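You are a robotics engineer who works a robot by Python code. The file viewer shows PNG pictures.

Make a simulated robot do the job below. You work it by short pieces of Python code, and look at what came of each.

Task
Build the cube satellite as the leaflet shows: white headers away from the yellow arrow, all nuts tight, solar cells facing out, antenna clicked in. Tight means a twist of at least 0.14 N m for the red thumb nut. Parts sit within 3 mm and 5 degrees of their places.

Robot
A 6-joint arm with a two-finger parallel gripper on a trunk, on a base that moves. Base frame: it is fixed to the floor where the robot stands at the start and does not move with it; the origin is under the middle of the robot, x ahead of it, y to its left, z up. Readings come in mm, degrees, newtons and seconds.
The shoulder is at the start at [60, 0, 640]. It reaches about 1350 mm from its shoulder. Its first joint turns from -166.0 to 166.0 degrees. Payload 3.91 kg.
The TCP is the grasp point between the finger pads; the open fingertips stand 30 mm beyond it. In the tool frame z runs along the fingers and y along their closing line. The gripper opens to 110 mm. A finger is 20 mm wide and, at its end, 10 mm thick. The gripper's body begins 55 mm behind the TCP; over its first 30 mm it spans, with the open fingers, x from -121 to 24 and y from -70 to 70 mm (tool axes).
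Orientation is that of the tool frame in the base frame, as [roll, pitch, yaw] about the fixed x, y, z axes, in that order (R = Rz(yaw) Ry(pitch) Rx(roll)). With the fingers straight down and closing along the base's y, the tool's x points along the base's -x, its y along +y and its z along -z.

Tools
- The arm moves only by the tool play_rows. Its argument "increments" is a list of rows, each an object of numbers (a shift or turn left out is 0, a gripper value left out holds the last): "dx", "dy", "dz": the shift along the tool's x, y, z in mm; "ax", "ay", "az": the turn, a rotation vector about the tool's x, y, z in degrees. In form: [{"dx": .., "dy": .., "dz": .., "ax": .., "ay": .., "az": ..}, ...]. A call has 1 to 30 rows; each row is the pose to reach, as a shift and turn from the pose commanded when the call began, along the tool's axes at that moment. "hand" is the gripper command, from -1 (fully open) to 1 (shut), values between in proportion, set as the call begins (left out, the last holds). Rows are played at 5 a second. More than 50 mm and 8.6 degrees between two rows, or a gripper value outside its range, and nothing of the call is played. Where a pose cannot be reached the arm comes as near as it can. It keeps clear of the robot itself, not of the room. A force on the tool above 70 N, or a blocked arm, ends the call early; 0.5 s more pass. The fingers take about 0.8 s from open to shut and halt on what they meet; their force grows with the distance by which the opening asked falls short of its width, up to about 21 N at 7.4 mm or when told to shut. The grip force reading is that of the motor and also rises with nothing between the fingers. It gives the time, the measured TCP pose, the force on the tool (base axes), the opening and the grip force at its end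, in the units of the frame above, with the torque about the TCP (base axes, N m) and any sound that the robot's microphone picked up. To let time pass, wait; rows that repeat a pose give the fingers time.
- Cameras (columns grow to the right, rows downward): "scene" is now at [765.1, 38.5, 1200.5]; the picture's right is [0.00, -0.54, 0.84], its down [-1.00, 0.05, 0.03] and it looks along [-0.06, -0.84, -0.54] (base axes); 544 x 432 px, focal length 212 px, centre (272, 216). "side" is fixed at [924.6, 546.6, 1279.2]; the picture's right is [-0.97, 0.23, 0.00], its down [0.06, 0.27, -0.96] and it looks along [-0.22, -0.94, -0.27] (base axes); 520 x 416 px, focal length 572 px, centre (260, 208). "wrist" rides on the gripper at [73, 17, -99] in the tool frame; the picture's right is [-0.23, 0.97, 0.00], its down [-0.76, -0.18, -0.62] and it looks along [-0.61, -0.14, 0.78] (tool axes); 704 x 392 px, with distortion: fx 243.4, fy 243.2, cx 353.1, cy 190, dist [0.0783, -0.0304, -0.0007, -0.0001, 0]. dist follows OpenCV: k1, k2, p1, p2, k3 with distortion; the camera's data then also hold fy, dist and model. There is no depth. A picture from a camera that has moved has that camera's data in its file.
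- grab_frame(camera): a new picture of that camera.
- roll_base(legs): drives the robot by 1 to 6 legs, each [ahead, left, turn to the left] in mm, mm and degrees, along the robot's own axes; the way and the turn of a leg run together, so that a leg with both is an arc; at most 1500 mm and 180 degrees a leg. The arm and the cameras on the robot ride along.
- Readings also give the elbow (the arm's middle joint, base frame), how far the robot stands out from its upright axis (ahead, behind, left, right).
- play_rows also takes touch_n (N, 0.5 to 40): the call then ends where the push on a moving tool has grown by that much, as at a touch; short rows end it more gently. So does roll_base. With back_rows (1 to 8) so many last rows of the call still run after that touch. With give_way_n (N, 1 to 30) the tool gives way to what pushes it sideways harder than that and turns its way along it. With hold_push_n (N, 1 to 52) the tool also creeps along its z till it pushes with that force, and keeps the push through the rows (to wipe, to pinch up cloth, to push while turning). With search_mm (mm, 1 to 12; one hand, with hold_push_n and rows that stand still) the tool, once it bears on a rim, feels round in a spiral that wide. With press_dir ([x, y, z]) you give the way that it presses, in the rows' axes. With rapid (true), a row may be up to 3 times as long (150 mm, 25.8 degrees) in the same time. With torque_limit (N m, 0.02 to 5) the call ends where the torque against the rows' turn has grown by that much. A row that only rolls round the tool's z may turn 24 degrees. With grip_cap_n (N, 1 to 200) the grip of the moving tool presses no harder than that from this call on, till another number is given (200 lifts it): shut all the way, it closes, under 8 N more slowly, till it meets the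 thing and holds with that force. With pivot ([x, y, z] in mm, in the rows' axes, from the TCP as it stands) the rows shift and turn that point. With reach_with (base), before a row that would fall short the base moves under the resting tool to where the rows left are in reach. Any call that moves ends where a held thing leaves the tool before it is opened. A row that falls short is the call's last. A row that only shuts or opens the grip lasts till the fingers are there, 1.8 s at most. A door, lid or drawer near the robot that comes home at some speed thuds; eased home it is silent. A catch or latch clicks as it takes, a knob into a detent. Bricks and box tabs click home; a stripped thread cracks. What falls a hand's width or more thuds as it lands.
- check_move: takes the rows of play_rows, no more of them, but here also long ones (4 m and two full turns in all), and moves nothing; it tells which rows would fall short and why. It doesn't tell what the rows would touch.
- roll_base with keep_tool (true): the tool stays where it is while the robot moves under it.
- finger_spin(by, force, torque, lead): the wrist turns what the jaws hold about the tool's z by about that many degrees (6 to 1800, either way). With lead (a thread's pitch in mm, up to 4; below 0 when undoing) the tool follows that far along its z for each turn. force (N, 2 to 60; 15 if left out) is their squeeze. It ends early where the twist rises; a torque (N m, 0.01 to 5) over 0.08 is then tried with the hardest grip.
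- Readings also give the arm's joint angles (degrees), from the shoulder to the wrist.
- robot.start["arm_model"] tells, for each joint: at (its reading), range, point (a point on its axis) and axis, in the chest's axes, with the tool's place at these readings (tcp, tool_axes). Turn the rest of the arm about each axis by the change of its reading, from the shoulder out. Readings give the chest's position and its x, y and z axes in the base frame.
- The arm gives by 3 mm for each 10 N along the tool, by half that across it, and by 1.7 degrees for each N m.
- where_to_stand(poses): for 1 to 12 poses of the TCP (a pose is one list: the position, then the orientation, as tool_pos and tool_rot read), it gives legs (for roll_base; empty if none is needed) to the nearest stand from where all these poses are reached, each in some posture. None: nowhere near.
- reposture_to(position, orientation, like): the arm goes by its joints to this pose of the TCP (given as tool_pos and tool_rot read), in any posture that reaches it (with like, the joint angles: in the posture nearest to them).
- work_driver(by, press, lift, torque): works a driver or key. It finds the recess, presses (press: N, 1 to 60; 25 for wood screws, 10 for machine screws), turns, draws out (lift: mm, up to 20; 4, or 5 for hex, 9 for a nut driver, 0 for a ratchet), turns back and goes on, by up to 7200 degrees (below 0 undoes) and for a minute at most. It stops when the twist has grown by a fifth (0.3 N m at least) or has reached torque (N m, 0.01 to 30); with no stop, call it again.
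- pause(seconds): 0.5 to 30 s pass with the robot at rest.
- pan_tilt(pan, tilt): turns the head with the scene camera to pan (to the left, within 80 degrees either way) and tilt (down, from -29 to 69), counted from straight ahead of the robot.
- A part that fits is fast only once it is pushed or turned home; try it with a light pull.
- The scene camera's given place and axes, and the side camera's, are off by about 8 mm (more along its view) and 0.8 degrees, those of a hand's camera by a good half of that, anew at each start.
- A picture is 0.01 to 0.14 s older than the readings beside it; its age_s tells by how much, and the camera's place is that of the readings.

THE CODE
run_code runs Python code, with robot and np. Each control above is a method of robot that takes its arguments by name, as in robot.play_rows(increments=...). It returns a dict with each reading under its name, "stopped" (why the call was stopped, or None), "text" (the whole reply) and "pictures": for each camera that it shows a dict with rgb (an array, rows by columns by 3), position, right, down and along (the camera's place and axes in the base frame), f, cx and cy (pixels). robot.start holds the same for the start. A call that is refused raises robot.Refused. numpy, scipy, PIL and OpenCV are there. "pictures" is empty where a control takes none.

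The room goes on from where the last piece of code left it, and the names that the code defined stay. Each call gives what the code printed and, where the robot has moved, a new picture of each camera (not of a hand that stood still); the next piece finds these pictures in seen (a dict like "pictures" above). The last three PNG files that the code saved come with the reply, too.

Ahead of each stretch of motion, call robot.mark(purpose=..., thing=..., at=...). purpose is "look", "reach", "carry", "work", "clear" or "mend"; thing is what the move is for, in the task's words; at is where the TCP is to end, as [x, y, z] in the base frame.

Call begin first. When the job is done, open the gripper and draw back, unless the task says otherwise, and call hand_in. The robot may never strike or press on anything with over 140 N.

Request:
begin()

```text
The code runs in /workdir/runs/start0.
t: 0.0
tool_pos: [660.3, 123.6, 1124.7]
tool_rot: [-180.0, -0.1, -179.9]
contact_force: [0.3, -0.3, -0.2]
moment: [0.04, 0.01, 0.02]
width: 109.9
grasp_force: 0.1
joint angles: [-11.7, 2.3, 0.0, 81.8, 0.0, 95.8, 11.7]
elbow: [127.1, 15.8, 1229.8]
robot x, y, heading: [-0.4, 0.4, 0.0]
stands out: [784.0, 305.0, 305.0, 305.0]
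chest position: [61.9, -0.1, 639.7]
chest axes: [[1.0, 0.0, -0.0032], [0.0, 1.0, -0.0005], [0.0032, 0.0005, 1.0]]
head pan, tilt: [-57.4, 3.3]
at 0 s; pictures: scene, wrist, side
```

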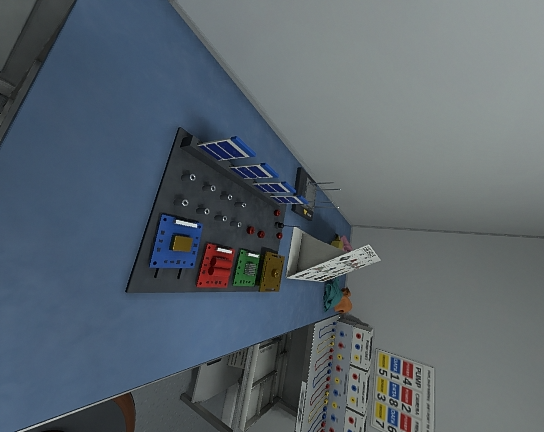

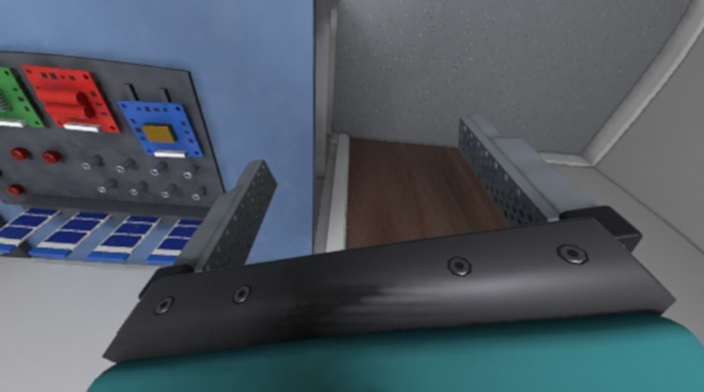

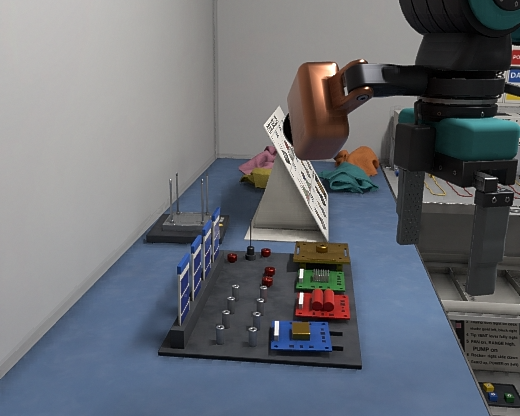

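```python
import numpy as np, cv2, json
from PIL import Image
s=robot.start
for k,v in s.items():
    if k!='pictures': print(k, v)
for c,p in s['pictures'].items():
    print(c, {k:(v if k!='rgb' else v.shape) for k,v in p.items()})
def save(img,name,scale=1,box=None):
    if box is not None:
        x0,y0,x1,y1=box; img=img[y0:y1,x0:x1]
    if scale!=1: img=cv2.resize(img,None,fx=scale,fy=scale,interpolation=cv2.INTER_CUBIC)
    Image.fromarray(img).save(name)
P=s['pictures']
save(np.ascontiguousarray(np.rot90(P['scene']['rgb'],1)),'a.png',2.5)
save(P['side']['rgb'],'b.png',4,(120,90,400,380))
print([m for m in dir(robot) if not m.startswith('_')])
```

```text
stopped None
text t: 0.0
tool_pos: [660.3, 123.6, 1124.7]
tool_rot: [-180.0, -0.1, -179.9]
contact_force: [0.3, -0.3, -0.2]
moment: [0.04, 0.01, 0.02]
width: 109.9
grasp_force: 0.1
joint angles: [-11.7, 2.3, 0.0, 81.8, 0.0, 95.8, 11.7]
elbow: [127.1, 15.8, 1229.8]
robot x, y, heading: [-0.4, 0.4, 0.0]
stands out: [784.0, 305.0, 305.0, 305.0]
chest position: [61.9, -0.1, 639.7]
chest axes: [[1.0, 0.0, -0.0032], [0.0, 1.0, -0.0005], [0.0032, 0.0005, 1.0]]
head pan, tilt: [-57.4, 3.3]
t 0.0
tool_pos [660.3, 123.6, 1124.7]
tool_rot [-180.0, -0.1, -179.9]
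contact_force [0.3, -0.3, -0.2]
moment [0.04, 0.01, 0.02]
width 109.9
grasp_force 0.1
joint angles [-11.7, 2.3, 0.0, 81.8, 0.0, 95.8, 11.7]
elbow [127.1, 15.8, 1229.8]
robot x, y, heading [-0.4, 0.4, 0.0]
stands out [784.0, 305.0, 305.0, 305.0]
chest position [61.9, -0.1, 639.7]
chest axes [[1.0, 0.0, -0.0032], [0.0, 1.0, -0.0005], [0.0032, 0.0005, 1.0]]
head pan, tilt [-57.4, 3.3]
arm_model {'at': [-11.71, 2.3, 0.0, 81.77, -0.03, 95.81, 11.72], 'range': [[-164.0, 164.0], [-84.0, 118.0], [0.0, 0.0], [2.0, 147.0], [-164.0, 164.0], [-115.0, 115.0], [-172.0, 172.0]], 'point': [[-1.5, -0.2, -149.3], [-2.0, -0.3, 0.7], [4.4, 1.1, 178.4], [64.7, 13.7, 591.4], [230.3, 48.0, 656.0], [592.6, 123.1, 695.6], [593.0, 123.1, 625.6]], 'axis': [[0.0032, 0.0005, -1.0], [-0.2029, 0.9792, -0.0002], [0.0, 0.0, 0.0], [-0.2029, 0.9792, -0.0002], [0.9736, 0.2018, 0.1065], [-0.2029, 0.9792, -0.0007], [0.0053, 0.0004, -1.0]], 'slides': [False, False, False, False, False, False, False], 'tcp': [593.7, 123.2, 490.6], 'tool_axes': [[-1.0, 0.0002, -0.0053], [0.0002, 1.0, 0.0004], [0.0053, 0.0004, -1.0]]}
scene {'position': array([ 765.1,   38.5, 1200.5]), 'right': array([ 7.000e-04, -5.382e-01,  8.428e-01]), 'down': array([-0.9983,  0.0481,  0.0316]), 'along': array([-0.0576, -0.8414, -0.5373]), 'f': 212.1, 'cx': 272.0, 'cy': 216.0, 'age_s': 0.014, 'rgb': (432, 544, 3)}
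wrist {'position': array([ 587.3,  141.8, 1224.7]), 'right': array([ 0.2275,  0.9738, -0.001 ]), 'down': array([ 0.7632, -0.1777,  0.6212]), 'along': array([ 0.6048, -0.1421, -0.7836]), 'f': 243.4, 'cx': 353.1, 'cy': 190.0, 'fy': 243.2, 'dist': array([ 0.0783, -0.0304, -0.0007, -0.0001,  0.    ]), 'model': 'radial', 'age_s': 0.022, 'rgb': (392, 704, 3)}
side {'position': array([ 924.6,  546.6, 1279.2]), 'right': array([-0.9734,  0.2289,  0.    ]), 'down': array([ 0.0629,  0.2674, -0.9615]), 'along': array([-0.2201, -0.936 , -0.2747]), 'f': 571.5, 'cx': 260.0, 'cy': 208.0, 'age_s': 0.097, 'rgb': (416, 520, 3)}
['Refused', 'start']
at 0 s; pictures: a.png, b.png
```

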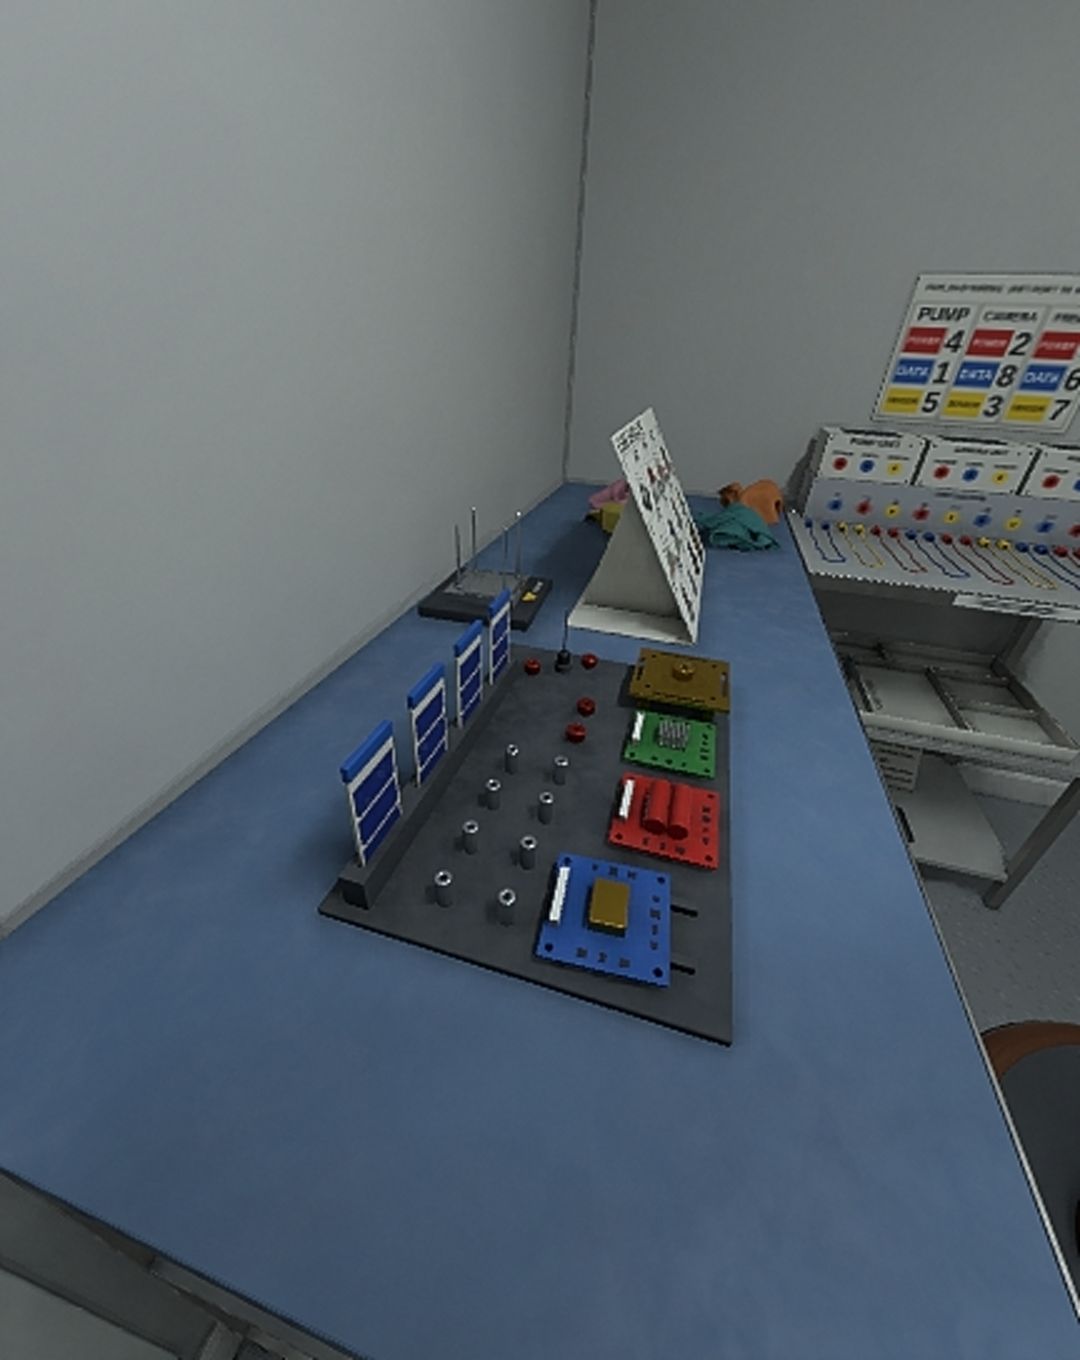

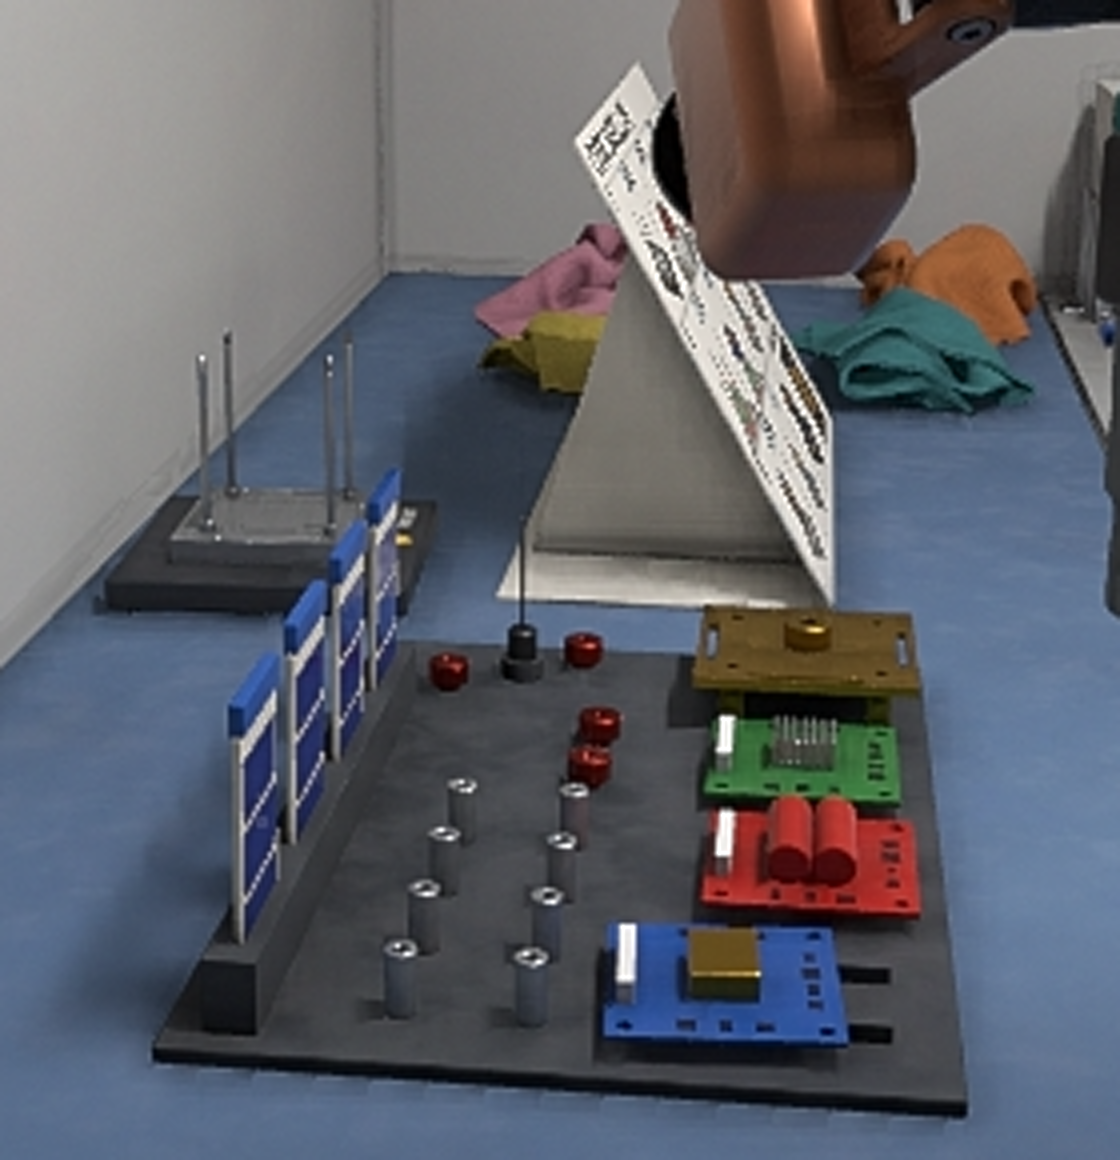

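```python
from scipy.spatial.transform import Rotation as Rot
from scipy.optimize import least_squares
np.set_printoptions(precision=2,suppress=True,linewidth=160)
def camR(c): return np.array([c['right'],c['down'],c['along']],float).T
def Kof(c): return np.array([[c['f'],0,c['cx']],[0,c.get('fy',c['f']),c['cy']],[0,0,1.]])
def ray(c,uv):
    uv=np.array(uv,float).reshape(-1,1,2)
    d=c.get('dist',None)
    n=cv2.undistortPointsIter(uv,Kof(c),None if d is None else np.array(d,float),None,None,(3,50,1e-9)).reshape(-1,2)
    r=np.c_[n,np.ones(len(n))]@camR(c).T
    r/=np.linalg.norm(r,axis=1)[:,None]
    return r[0] if len(r)==1 else r
def proj(c,X):
    X=np.array(X,float).reshape(-1,3)
    q=(X-c['position'])@camR(c)
    x=q[:,0]/q[:,2]; y=q[:,1]/q[:,2]
    d=c.get('dist',None)
    if d is not None:
        k1,k2,p1,p2,k3=d; r2=x*x+y*y; g=1+k1*r2+k2*r2*r2+k3*r2**3
        x,y=x*g+2*p1*x*y+p2*(r2+2*x*x), y*g+p1*(r2+2*y*y)+2*p2*x*y
    o=np.c_[c['f']*x+c['cx'],c.get('fy',c['f'])*y+c['cy']]
    return o[0] if len(o)==1 else o
def tri(obs):
    A=np.zeros((3,3));b=np.zeros(3)
    for c,uv in obs:
        r=ray(c,uv);M=np.eye(3)-np.outer(r,r);A+=M;b+=M@c['position']
    X=np.linalg.solve(A,b)
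    return X,[np.round(proj(c,X)-uv,1) for c,uv in obs]
def onz(c,uv,z):
    r=ray(c,uv); p=np.array(c['position'])
    if r.ndim==1: return p+r*(z-p[2])/r[2]
    return p+r*((z-p[2])/r[:,2])[:,None]
A=lambda x,y:(543-(y+.5)/2.5+.5,(x+.5)/2.5-.5)
B=lambda x,y:(120+(x+.5)/4-.5,90+(y+.5)/4-.5)
pts={'tray c1':((731,1043),(965,1100)),'tray c2':((319,909),(155,1045)),
'sp1':((443,876),(400,948)),'sp2':((507,896),(531,957)),'sp7':((513,748),(461,787)),'sp8':((561,760),(574,791)),
'nutA':((532,664),(448,662)),'nutB':((589,658),(583,642)),'nutD':((576,730),(590,757)),'boss':((683,668),(808,627)),
'rod1':((457,526),(202,357)),'rod2':((473,509),(227,334)),'rod3':((519,513),(329,358)),'rod4':((506,528),(349,338)),
'leaf top near':((611,437),(575,138)),'leaf top far':((652,408),(638,64)),'leaf bot near':((696,641),(833,603)),'leaf bot far':((705,551),(832,420)),
'ant tip':((567,612),(524,516)),'panel1 top':((343,770),(232,705)),'jig c':((418,604),(107,580))}
for k,(a,b) in pts.items():
    print(k,*tri([(P['scene'],A(*a)),(P['side'],B(*b))]))
g=robot.grab_frame(camera='side'); print(g.keys())
```

```text
tray c1 [ 631.49 -103.44  853.55] [array([-0.3,  2.1]), array([-2.1,  0.4])]
tray c2 [ 898.99 -194.93  859.31] [array([ 0. , -0.1]), array([0.1, 0. ])]
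sp1 [ 810.51 -199.81  885.02] [array([-0.3,  0.6]), array([-0.7, -0.3])]
sp2 [ 765.76 -183.34  884.4 ] [array([-0.4,  0.8]), array([-1. , -0.3])]
sp7 [ 761.69 -336.09  885.06] [array([-0.2,  0.3]), array([-0.5, -0.2])]
sp8 [ 718.43 -315.39  887.92] [array([-0.4,  0.8]), array([-1.1, -0.3])]
nutA [ 739.35 -485.87  884.66] [array([-0.2,  0.2]), array([-0.3, -0.2])]
nutB [ 670.24 -497.41  885.51] [array([-0.3,  0.7]), array([-1.1, -0.4])]
nutD [ 698.66 -368.47  879.53] [array([-0.4,  0.9]), array([-1.2, -0.3])]
boss [ 569.39 -454.67  898.94] [array([-0.1,  1.6]), array([-2.1,  0.2])]
rod1 [ 836.6  -656.88  998.06] [array([ 1.7, -0.7]), array([1.2, 2.5])]
rod2 [ 818.5  -728.57  997.68] [array([ 0.6, -0.2]), array([0.3, 0.9])]
rod3 [ 750.31 -824.24  962.79] [array([-0.6,  0.2]), array([-0.4, -0.9])]
rod4 [ 772.35 -544.37 1030.02] [array([ 1.9, -0.9]), array([1.5, 2.5])]
leaf top near [ 668.42 -513.58 1128.88] [array([2.2, 0.1]), array([0.1, 2.6])]
leaf top far [ 530.82 -920.65 1118.99] [array([1.7, 0.9]), array([-1.1,  2.4])]
leaf bot near [ 507.11 -588.53  860.79] [array([0. , 1.3]), array([-1.9,  0.3])]
leaf bot far [ 386.05 -933.51  870.45] [array([0.1, 1.3]), array([-2.1,  0.4])]
ant tip [ 706.58 -457.5   964.92] [array([-0.,  0.]), array([ 0., -0.])]
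panel1 top [ 865.25 -203.82  981.85] [array([ 0.5, -0.6]), array([0.6, 0.6])]
jig c [ 894.97 -654.05  882.74] [array([ 0.2, -0.1]), array([0.2, 0.3])]
dict_keys(['stopped', 'text', 'taken', 'pictures'])
at 0 s; pictures: none, as the robot has not moved
```

```python
def ortho(c,z,x0,x1,y0,y1,res=1.0,img=None,ang=0):
    # rows: x decreasing (far at top), cols: y decreasing
    xs=np.arange(x1,x0,-res); ys=np.arange(y1,y0,-res)
    X,Y=np.meshgrid(xs,ys,indexing='ij')
    ca,sa=np.cos(np.radians(ang)),np.sin(np.radians(ang))
    W=np.c_[(ca*X-sa*Y).ravel(),(sa*X+ca*Y).ravel(),np.full(X.size,z)]
    uv=proj(c,W).astype(np.float32)
    q=(W-c['position'])@camR(c)
    bad=(q[:,2]<1)|(np.hypot(q[:,0],q[:,1])/np.maximum(q[:,2],1)>1.75)
    uv[bad]=-10
    return cv2.remap(c['rgb'] if img is None else img,uv[:,0].reshape(X.shape),uv[:,1].reshape(X.shape),cv2.INTER_CUBIC)
def grid(o,x1,y1,res,step=100):
    o=o.copy()
    for x in range(int(x1//step*step),int(x1-o.shape[0]*res),-step):
        r=int((x1-x)/res); cv2.line(o,(0,r),(o.shape[1],r),(255,255,0),1); cv2.putText(o,str(x),(2,r-2),0,0.4,(255,255,0),1)
    for y in range(int(y1//step*step),int(y1-o.shape[1]*res),-step):
        r=int((y1-y)/res); cv2.line(o,(r,0),(r,o.shape[0]),(255,255,0),1); cv2.putText(o,str(y),(r+2,12),0,0.4,(255,255,0),1)
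    return o
save(grid(ortho(P['scene'],850,300,1300,-1100,400,1.2,ang=-19),1300,400,1.2),'a.png')
save(grid(ortho(P['side'],850,300,1300,-1100,400,1.2,ang=-19),1300,400,1.2),'b.png')
save(grid(ortho(P['wrist'],850,300,1300,-1100,400,1.2,ang=-19),1300,400,1.2),'c.png')
g2=robot.grab_frame(camera='side')
print(np.abs(g['pictures']['side']['rgb'].astype(int)-g2['pictures']['side']['rgb']).mean())
```

```text
0.8286751109467455
at 0 s; pictures: a.png, b.png, c.png
```

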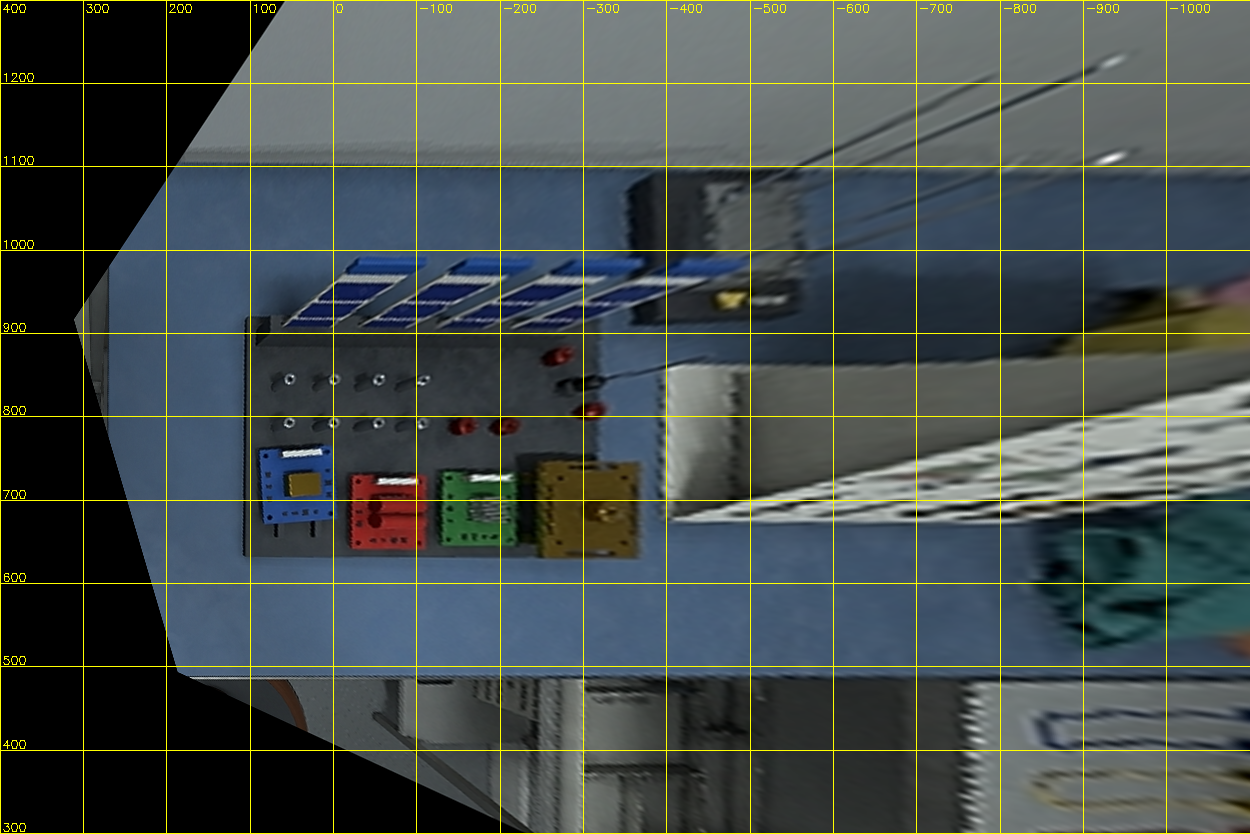

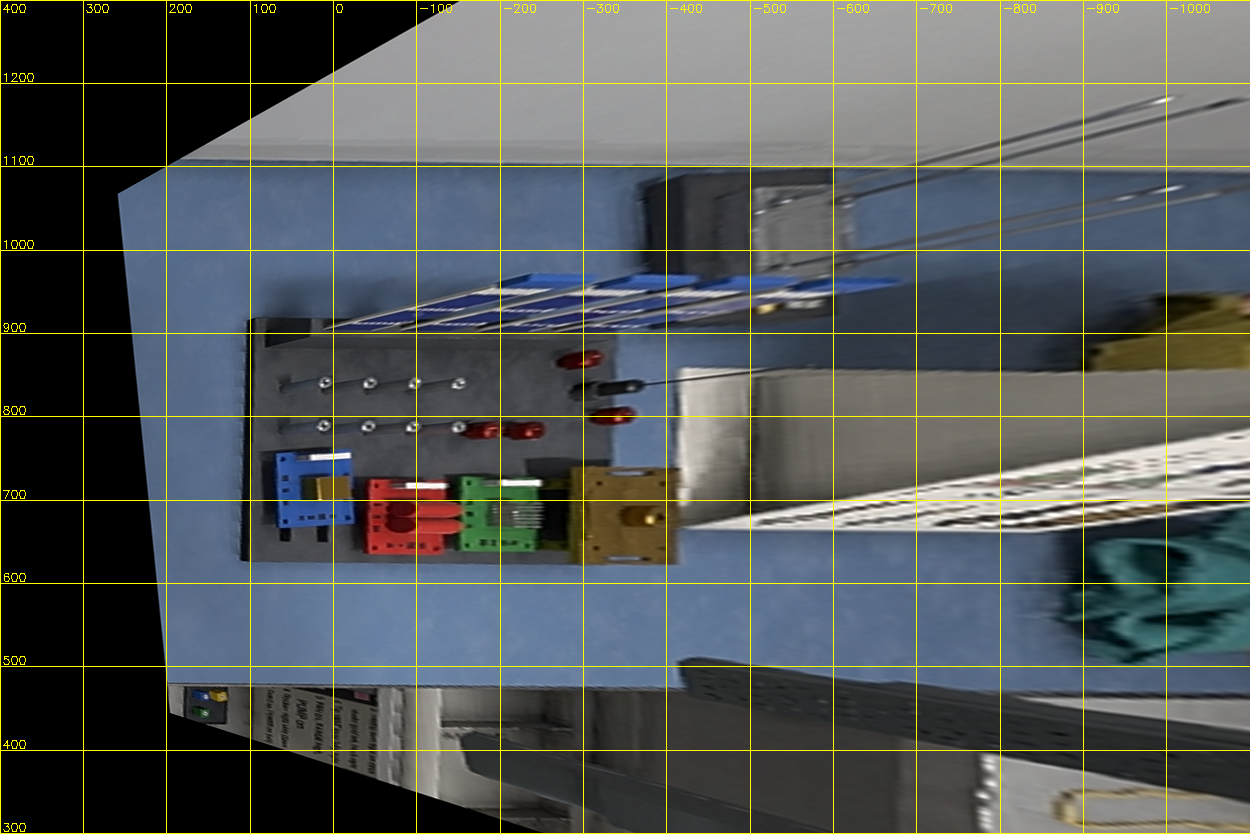

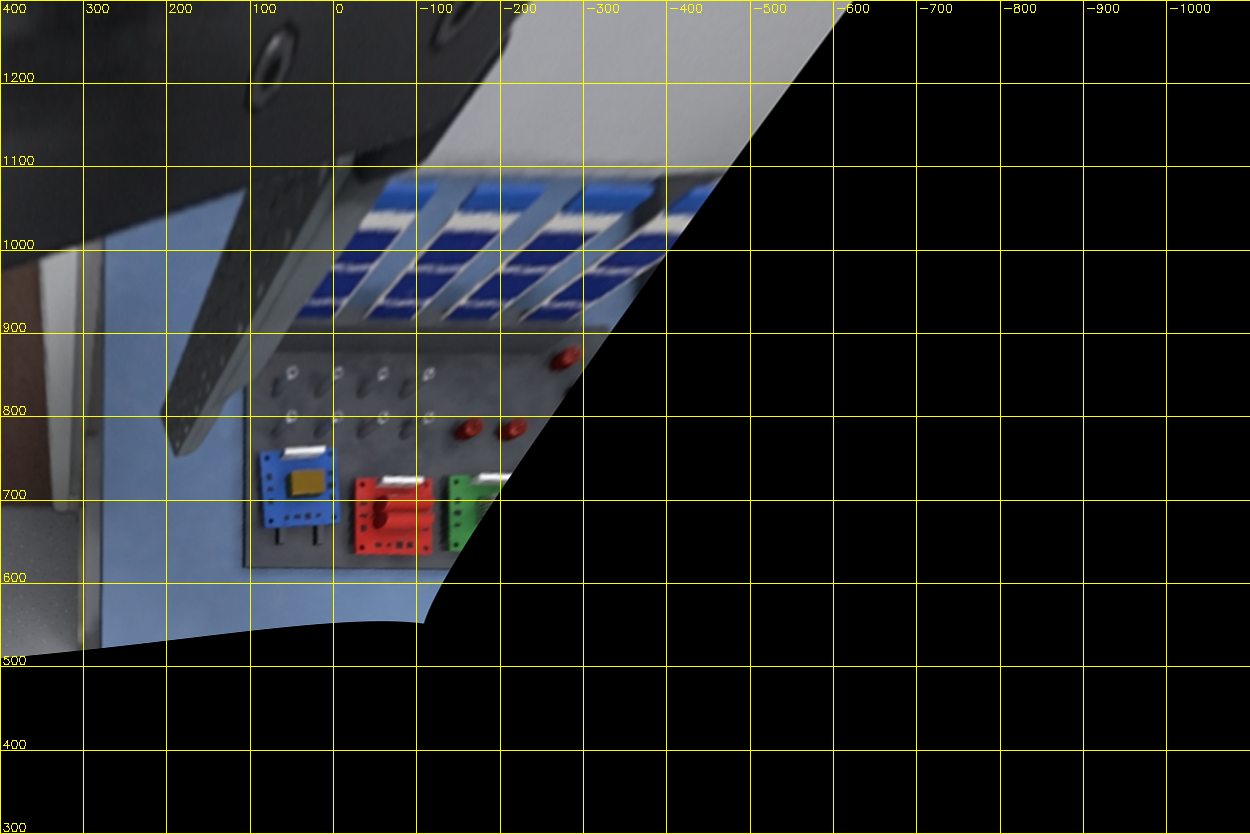

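```python
def grab(cam,n=1):
    ims=[];c=None
    for i in range(n):
        c=robot.grab_frame(camera=cam)['pictures'][cam]; ims.append(c['rgb'].astype(np.float32))
    c=dict(c); c['rgb']=np.clip(np.mean(ims,0)+.5,0,255).astype(np.uint8); c['f32']=np.mean(ims,0)
    return c
S0={k:grab(k,8) for k in ['scene','wrist','side']}
TH=np.radians(-19.0)
Rt=np.array([[np.cos(TH),-np.sin(TH),0],[np.sin(TH),np.cos(TH),0],[0,0,1]])
T2B=lambda p:np.array(p,float)@Rt.T
B2T=lambda p:np.array(p,float)@Rt
def rect(c,o,ex,ey,w,h,res):
    xs=np.arange(0,w,res);ys=np.arange(0,h,res)
    X,Y=np.meshgrid(xs,ys)
    W=o+X.reshape(-1,1)*ex+Y.reshape(-1,1)*ey
    uv=proj(c,W).astype(np.float32)
    return cv2.remap(c['rgb'],uv[:,0].reshape(X.shape),uv[:,1].reshape(X.shape),cv2.INTER_CUBIC)
top=np.array([810,-350,1140.]);bot=np.array([672,-350,850.])
ey=(bot-top)/np.linalg.norm(bot-top)
save(rect(S0['scene'],T2B(top),T2B([0,-1,0]),T2B(ey),500,330,0.5),'a.png')
save(S0['side']['rgb'],'b.png',4,(260,0,520,310))
save(np.ascontiguousarray(np.rot90(S0['scene']['rgb'][155:290,275:390],1)),'c.png',8)
# wall: foot of the door and skirting in the wrist picture
for uv in [(352,139),(400,143),(455,148),(545,164),(585,167)]:
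    print(B2T(onz(S0['wrist'],uv,0)))
for k in S0: print(k,B2T(S0[k]['position']))
```

```text
[1120.21  380.61    0.  ]
[1117.83  647.59    0.  ]
[1119.61  957.67    0.  ]
[1173.8  1497.19    0.  ]
[1172.12 1728.62    0.  ]
scene [ 710.88  285.49 1200.5 ]
wrist [ 509.14  325.28 1224.7 ]
side [ 696.27  817.84 1279.2 ]
at 0 s; pictures: a.png, b.png, c.png
```

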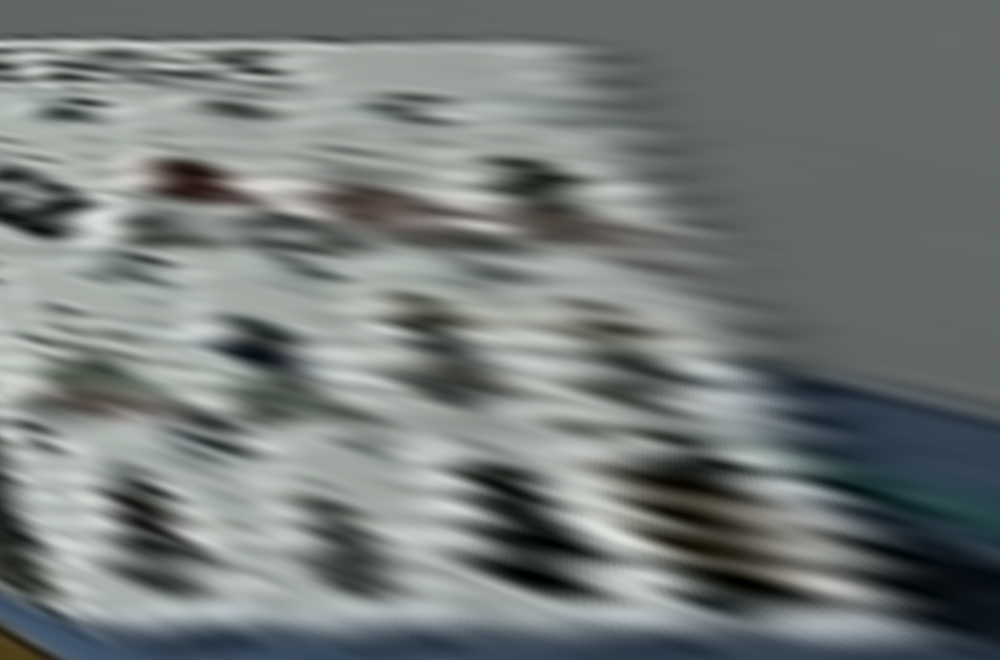

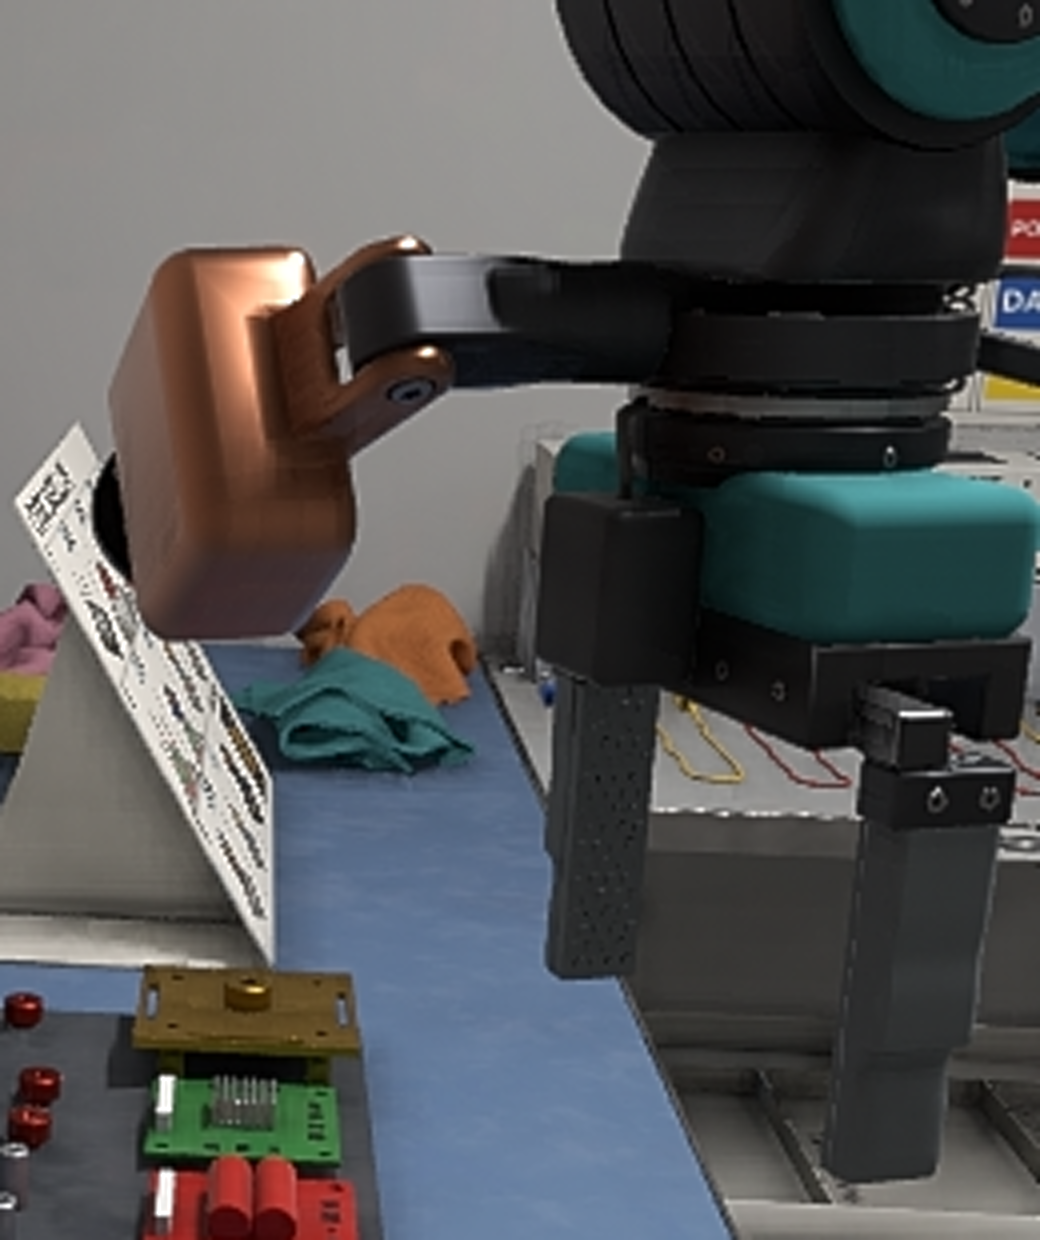

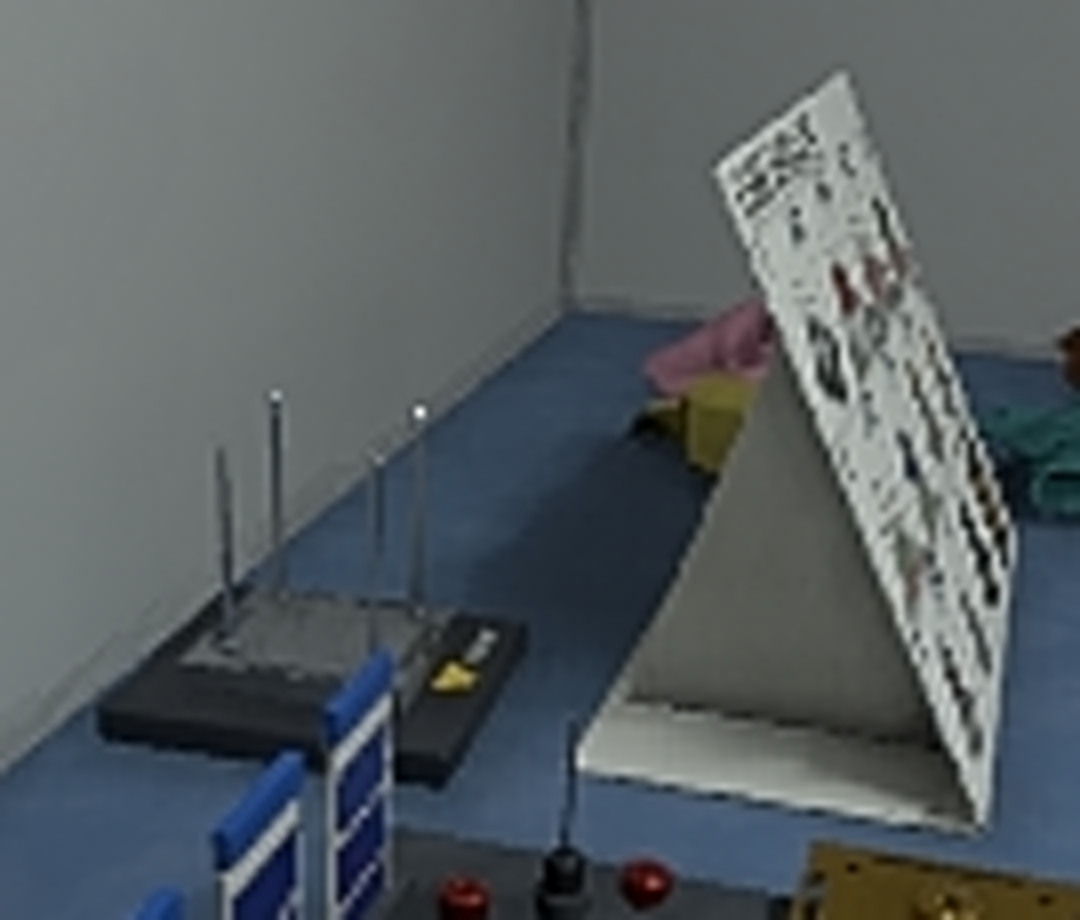

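```python
from scipy.spatial.transform import Slerp
ST={'r':robot.start}
LOG=[]
def upd(r):
    if 'tool_pos' in r: ST['r']=r
    return r
def pose():
    r=ST['r']; return np.array(r['tool_pos'],float), Rot.from_euler('xyz',r['tool_rot'],degrees=True).as_matrix()
def Rpsi(psi,tiltx=0,tilty=0):
    a=np.radians(psi); y=np.array([np.cos(a),np.sin(a),0]); z=np.array([0,0,-1.]); x=np.cross(y,z)
    return Rt@np.c_[x,y,z]@Rot.from_rotvec([tiltx,tilty,0],degrees=True).as_matrix()
def show(r=None):
    r=r or ST['r']; p=B2T(r['tool_pos']); R=Rt.T@Rot.from_euler('xyz',r['tool_rot'],degrees=True).as_matrix()
    print('t %.1f uvz'%r['t'],p,'psi %.2f'%np.degrees(np.arctan2(R[1,1],R[0,1])),'lean',np.degrees(R[:2,2]),'F',B2T(r['contact_force']),'M',B2T(r['moment']),'w',r['width'],'g',r['grasp_force'],'stopped',r['stopped'])
def row(p0,R0,p,R):
    d=R0.T@(p-p0); a=Rot.from_matrix(R0.T@R).as_rotvec(degrees=True)
    return dict(dx=float(d[0]),dy=float(d[1]),dz=float(d[2]),ax=float(a[0]),ay=float(a[1]),az=float(a[2]))
def plan(wps,v=45,w=8.0,acc=14,blend=25,start=None,vend=None):
    """wps: list of (pos in table frame, R base). Returns list of (p base,R) at 5 rows/s, corners rounded, eased."""
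    p0,R0=start or pose()
    Ps=[p0]+[T2B(p) for p,_ in wps]; Rs=[R0]+[R for _,R in wps]
    DP=[];DR=[]
    for i in range(len(Ps)-1):
        ang=Rot.from_matrix(Rs[i].T@Rs[i+1]).magnitude()*180/np.pi
        L=max(np.linalg.norm(Ps[i+1]-Ps[i]),ang*v/w,0.5); n=max(int(np.ceil(L/0.5)),1)
        t=np.arange(1,n+1)/n
        DP.append(Ps[i]+t[:,None]*(Ps[i+1]-Ps[i])); DR.append(Slerp([0,1],Rot.from_matrix([Rs[i],Rs[i+1]]))(t).as_quat())
    DP=np.vstack([p0]+DP); DQ=np.vstack([Rot.from_matrix(R0).as_quat()]+DR)
    for i in range(1,len(DQ)):
        if DQ[i]@DQ[i-1]<0: DQ[i]*=-1
    N=len(DP); k=int(blend/0.5)
    if len(wps)>1 and k>0:
        cP=np.vstack([np.zeros(3),np.cumsum(DP,0)]); cQ=np.vstack([np.zeros(4),np.cumsum(DQ,0)])
        i=np.arange(N); h=np.minimum(k,np.minimum(i,N-1-i))
        DP=(cP[i+h+1]-cP[i-h])/(2*h+1)[:,None]; DQ=(cQ[i+h+1]-cQ[i-h])/(2*h+1)[:,None]
    L=(N-1)*0.5
    s=np.arange(N)*0.5; sm=(s[1:]+s[:-1])/2
    vel=np.minimum(v,np.minimum(np.sqrt(2*acc*sm),np.sqrt(2*(vend or acc)*(L-sm))))
    T=np.r_[0,np.cumsum(0.5/vel)]; n=max(int(np.ceil(T[-1])),1)
    idx=np.interp(np.arange(1,n+1)/n*T[-1],T,np.arange(N))
    out=[]
    for f in idx:
        i=min(int(f),N-2); a=f-i
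        out.append((DP[i]*(1-a)+DP[i+1]*a,Rot.from_quat(DQ[i]*(1-a)+DQ[i+1]*a).as_matrix()))
    return out
def rows_of(path,start=None):
    p0,R0=start or pose(); return [row(p0,R0,p,R) for p,R in path]
def handval(wd): return float(np.clip(1-2*wd/110.,-1,1))
def move(wps,hold=0,v=45,w=8.0,acc=14,blend=25,vend=None,**kw):
    path=plan(wps,v,w,acc,blend,vend=vend); path+= [path[-1]]*hold
    while path:
        r=upd(robot.play_rows(increments=rows_of(path[:30]),**kw)); path=path[30:]
        if r['stopped']: break
    show(r); return r
def check(wps,**kw):
    path=plan(wps,**kw); print(len(path),'rows'); print(robot.check_move(increments=rows_of(path[:30]))['text'])
def mark(purpose,thing,at): robot.mark(purpose=purpose,thing=thing,at=[float(x) for x in T2B(at)])
VIEWS=[]
def snap(tag,n=6,cams=('scene','wrist','side')):
    V={k:grab(k,n) for k in cams}; V['pose']=pose(); V['tag']=tag; V['r']={k:v for k,v in ST['r'].items() if k!='pictures'}
    VIEWS.append(V); return V
V0=snap('start')
show()
check([([450,-430,1020],Rpsi(0))])
def onv(c,uv,v):
    r=B2T(ray(c,uv));p=B2T(c['position']);return p+r*(v-p[1])/r[1]
print(onv(P['scene'],A(611,437),-395),onv(P['side'],B(575,138),-400))
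```

```text
t 0.0 uvz [ 584.09  331.84 1124.7 ] psi 109.10 lean [-0.09 -0.03] F [ 0.38 -0.19 -0.2 ] M [0.03 0.02 0.02] w 109.9 g 0.1 stopped None
21 rows
every row is in reach
[ 819.21 -395.   1106.44] [ 812.02 -400.   1116.08]
at 0 s; pictures: scene, wrist, side
```

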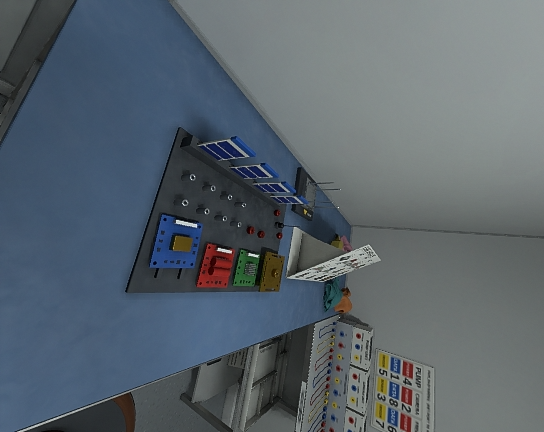

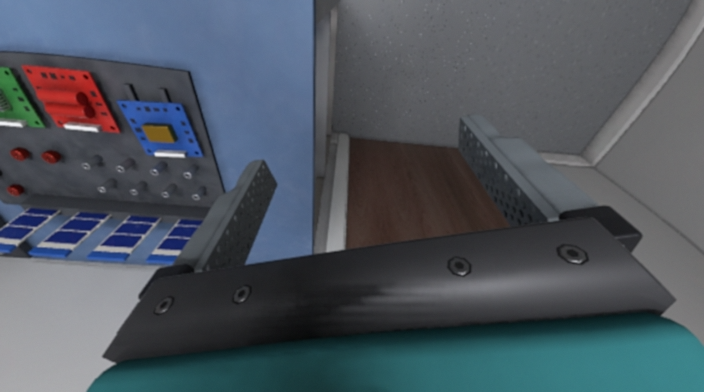

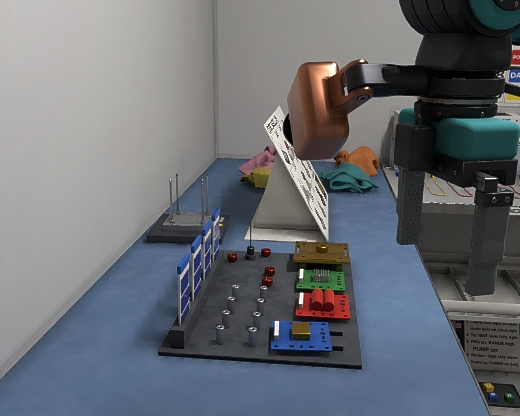

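```python
mark('look','leaflet',[450,-430,1020])
r=upd(robot.pan_tilt(pan=55,tilt=-12)); print(r['text'])
V1=snap('start_pan55')
save(V1['side']['rgb'],'a.png',3,(220,0,520,310))
p,R=pose(); c=V1['scene']; print('cam in tool',R.T@(c['position']-p),R.T@c['along'],R.T@c['right'])
p,R=V0['pose']; c=V0['scene']; print('cam in tool',R.T@(c['position']-p),R.T@c['along'],R.T@c['right'])
r=move([([450,-430,1020],Rpsi(0))],hold=1)
V2=snap('leaflet',10)
save(np.ascontiguousarray(np.rot90(V2['scene']['rgb'],1)),'b.png',2.5)
print(r['text'])
```

```text
t: 2.3
tool_pos: [660.5, 124.1, 1124.5]
tool_rot: [-179.9, -0.1, -179.9]
contact_force: [0.5, -0.3, -0.3]
moment: [-0.01, -0.01, 0.0]
width: 109.9
grasp_force: 0.0
joint angles: [-11.8, 2.3, 0.0, 81.7, 0.0, 95.9, 11.8]
elbow: [127.1, 15.8, 1229.8]
robot x, y, heading: [-0.4, 0.4, 0.0]
stands out: [805.0, 305.0, 305.0, 305.0]
chest position: [61.9, -0.1, 639.7]
chest axes: [[1.0, 0.0, -0.0032], [0.0, 1.0, -0.0005], [0.0032, 0.0005, 1.0]]
head pan, tilt: [55.0, -12.0]
cam in tool [-130.9    76.54  -77.16] [-0.21  0.8   0.56] [ 0.   -0.57  0.82]
cam in tool [-104.52  -85.28  -75.98] [ 0.06 -0.84  0.54] [ 0.   -0.54 -0.84]
t 7.8 uvz [ 448.3  -432.72 1020.3 ] psi -0.10 lean [ 0.2 -0. ] F [ 0.66 -0.09  0.7 ] M [-0.    0.01 -0.02] w 109.9 g 0.0 stopped None
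t: 7.8
tool_pos: [283.0, -555.1, 1020.3]
tool_rot: [179.8, 0.0, 70.9]
contact_force: [0.6, -0.3, 0.7]
moment: [0.0, 0.01, -0.02]
width: 109.9
grasp_force: 0.0
joint angles: [68.2, -0.1, 0.0, 95.6, 0.2, 84.3, 40.8]
elbow: [78.1, -39.7, 1237.5]
joints allow a turn about the tool's z of: [130.0, -210.0]
robot x, y, heading: [-0.4, 0.4, 0.0]
stands out: [353.0, 305.0, 305.0, 716.0]
chest position: [61.6, -1.1, 638.8]
chest axes: [[1.0, 0.0, -0.0017], [0.0, 1.0, 0.0019], [0.0017, -0.0019, 1.0]]
head pan, tilt: [55.0, -12.0]
at 8 s; pictures: scene, wrist, side, a.png, b.png
```

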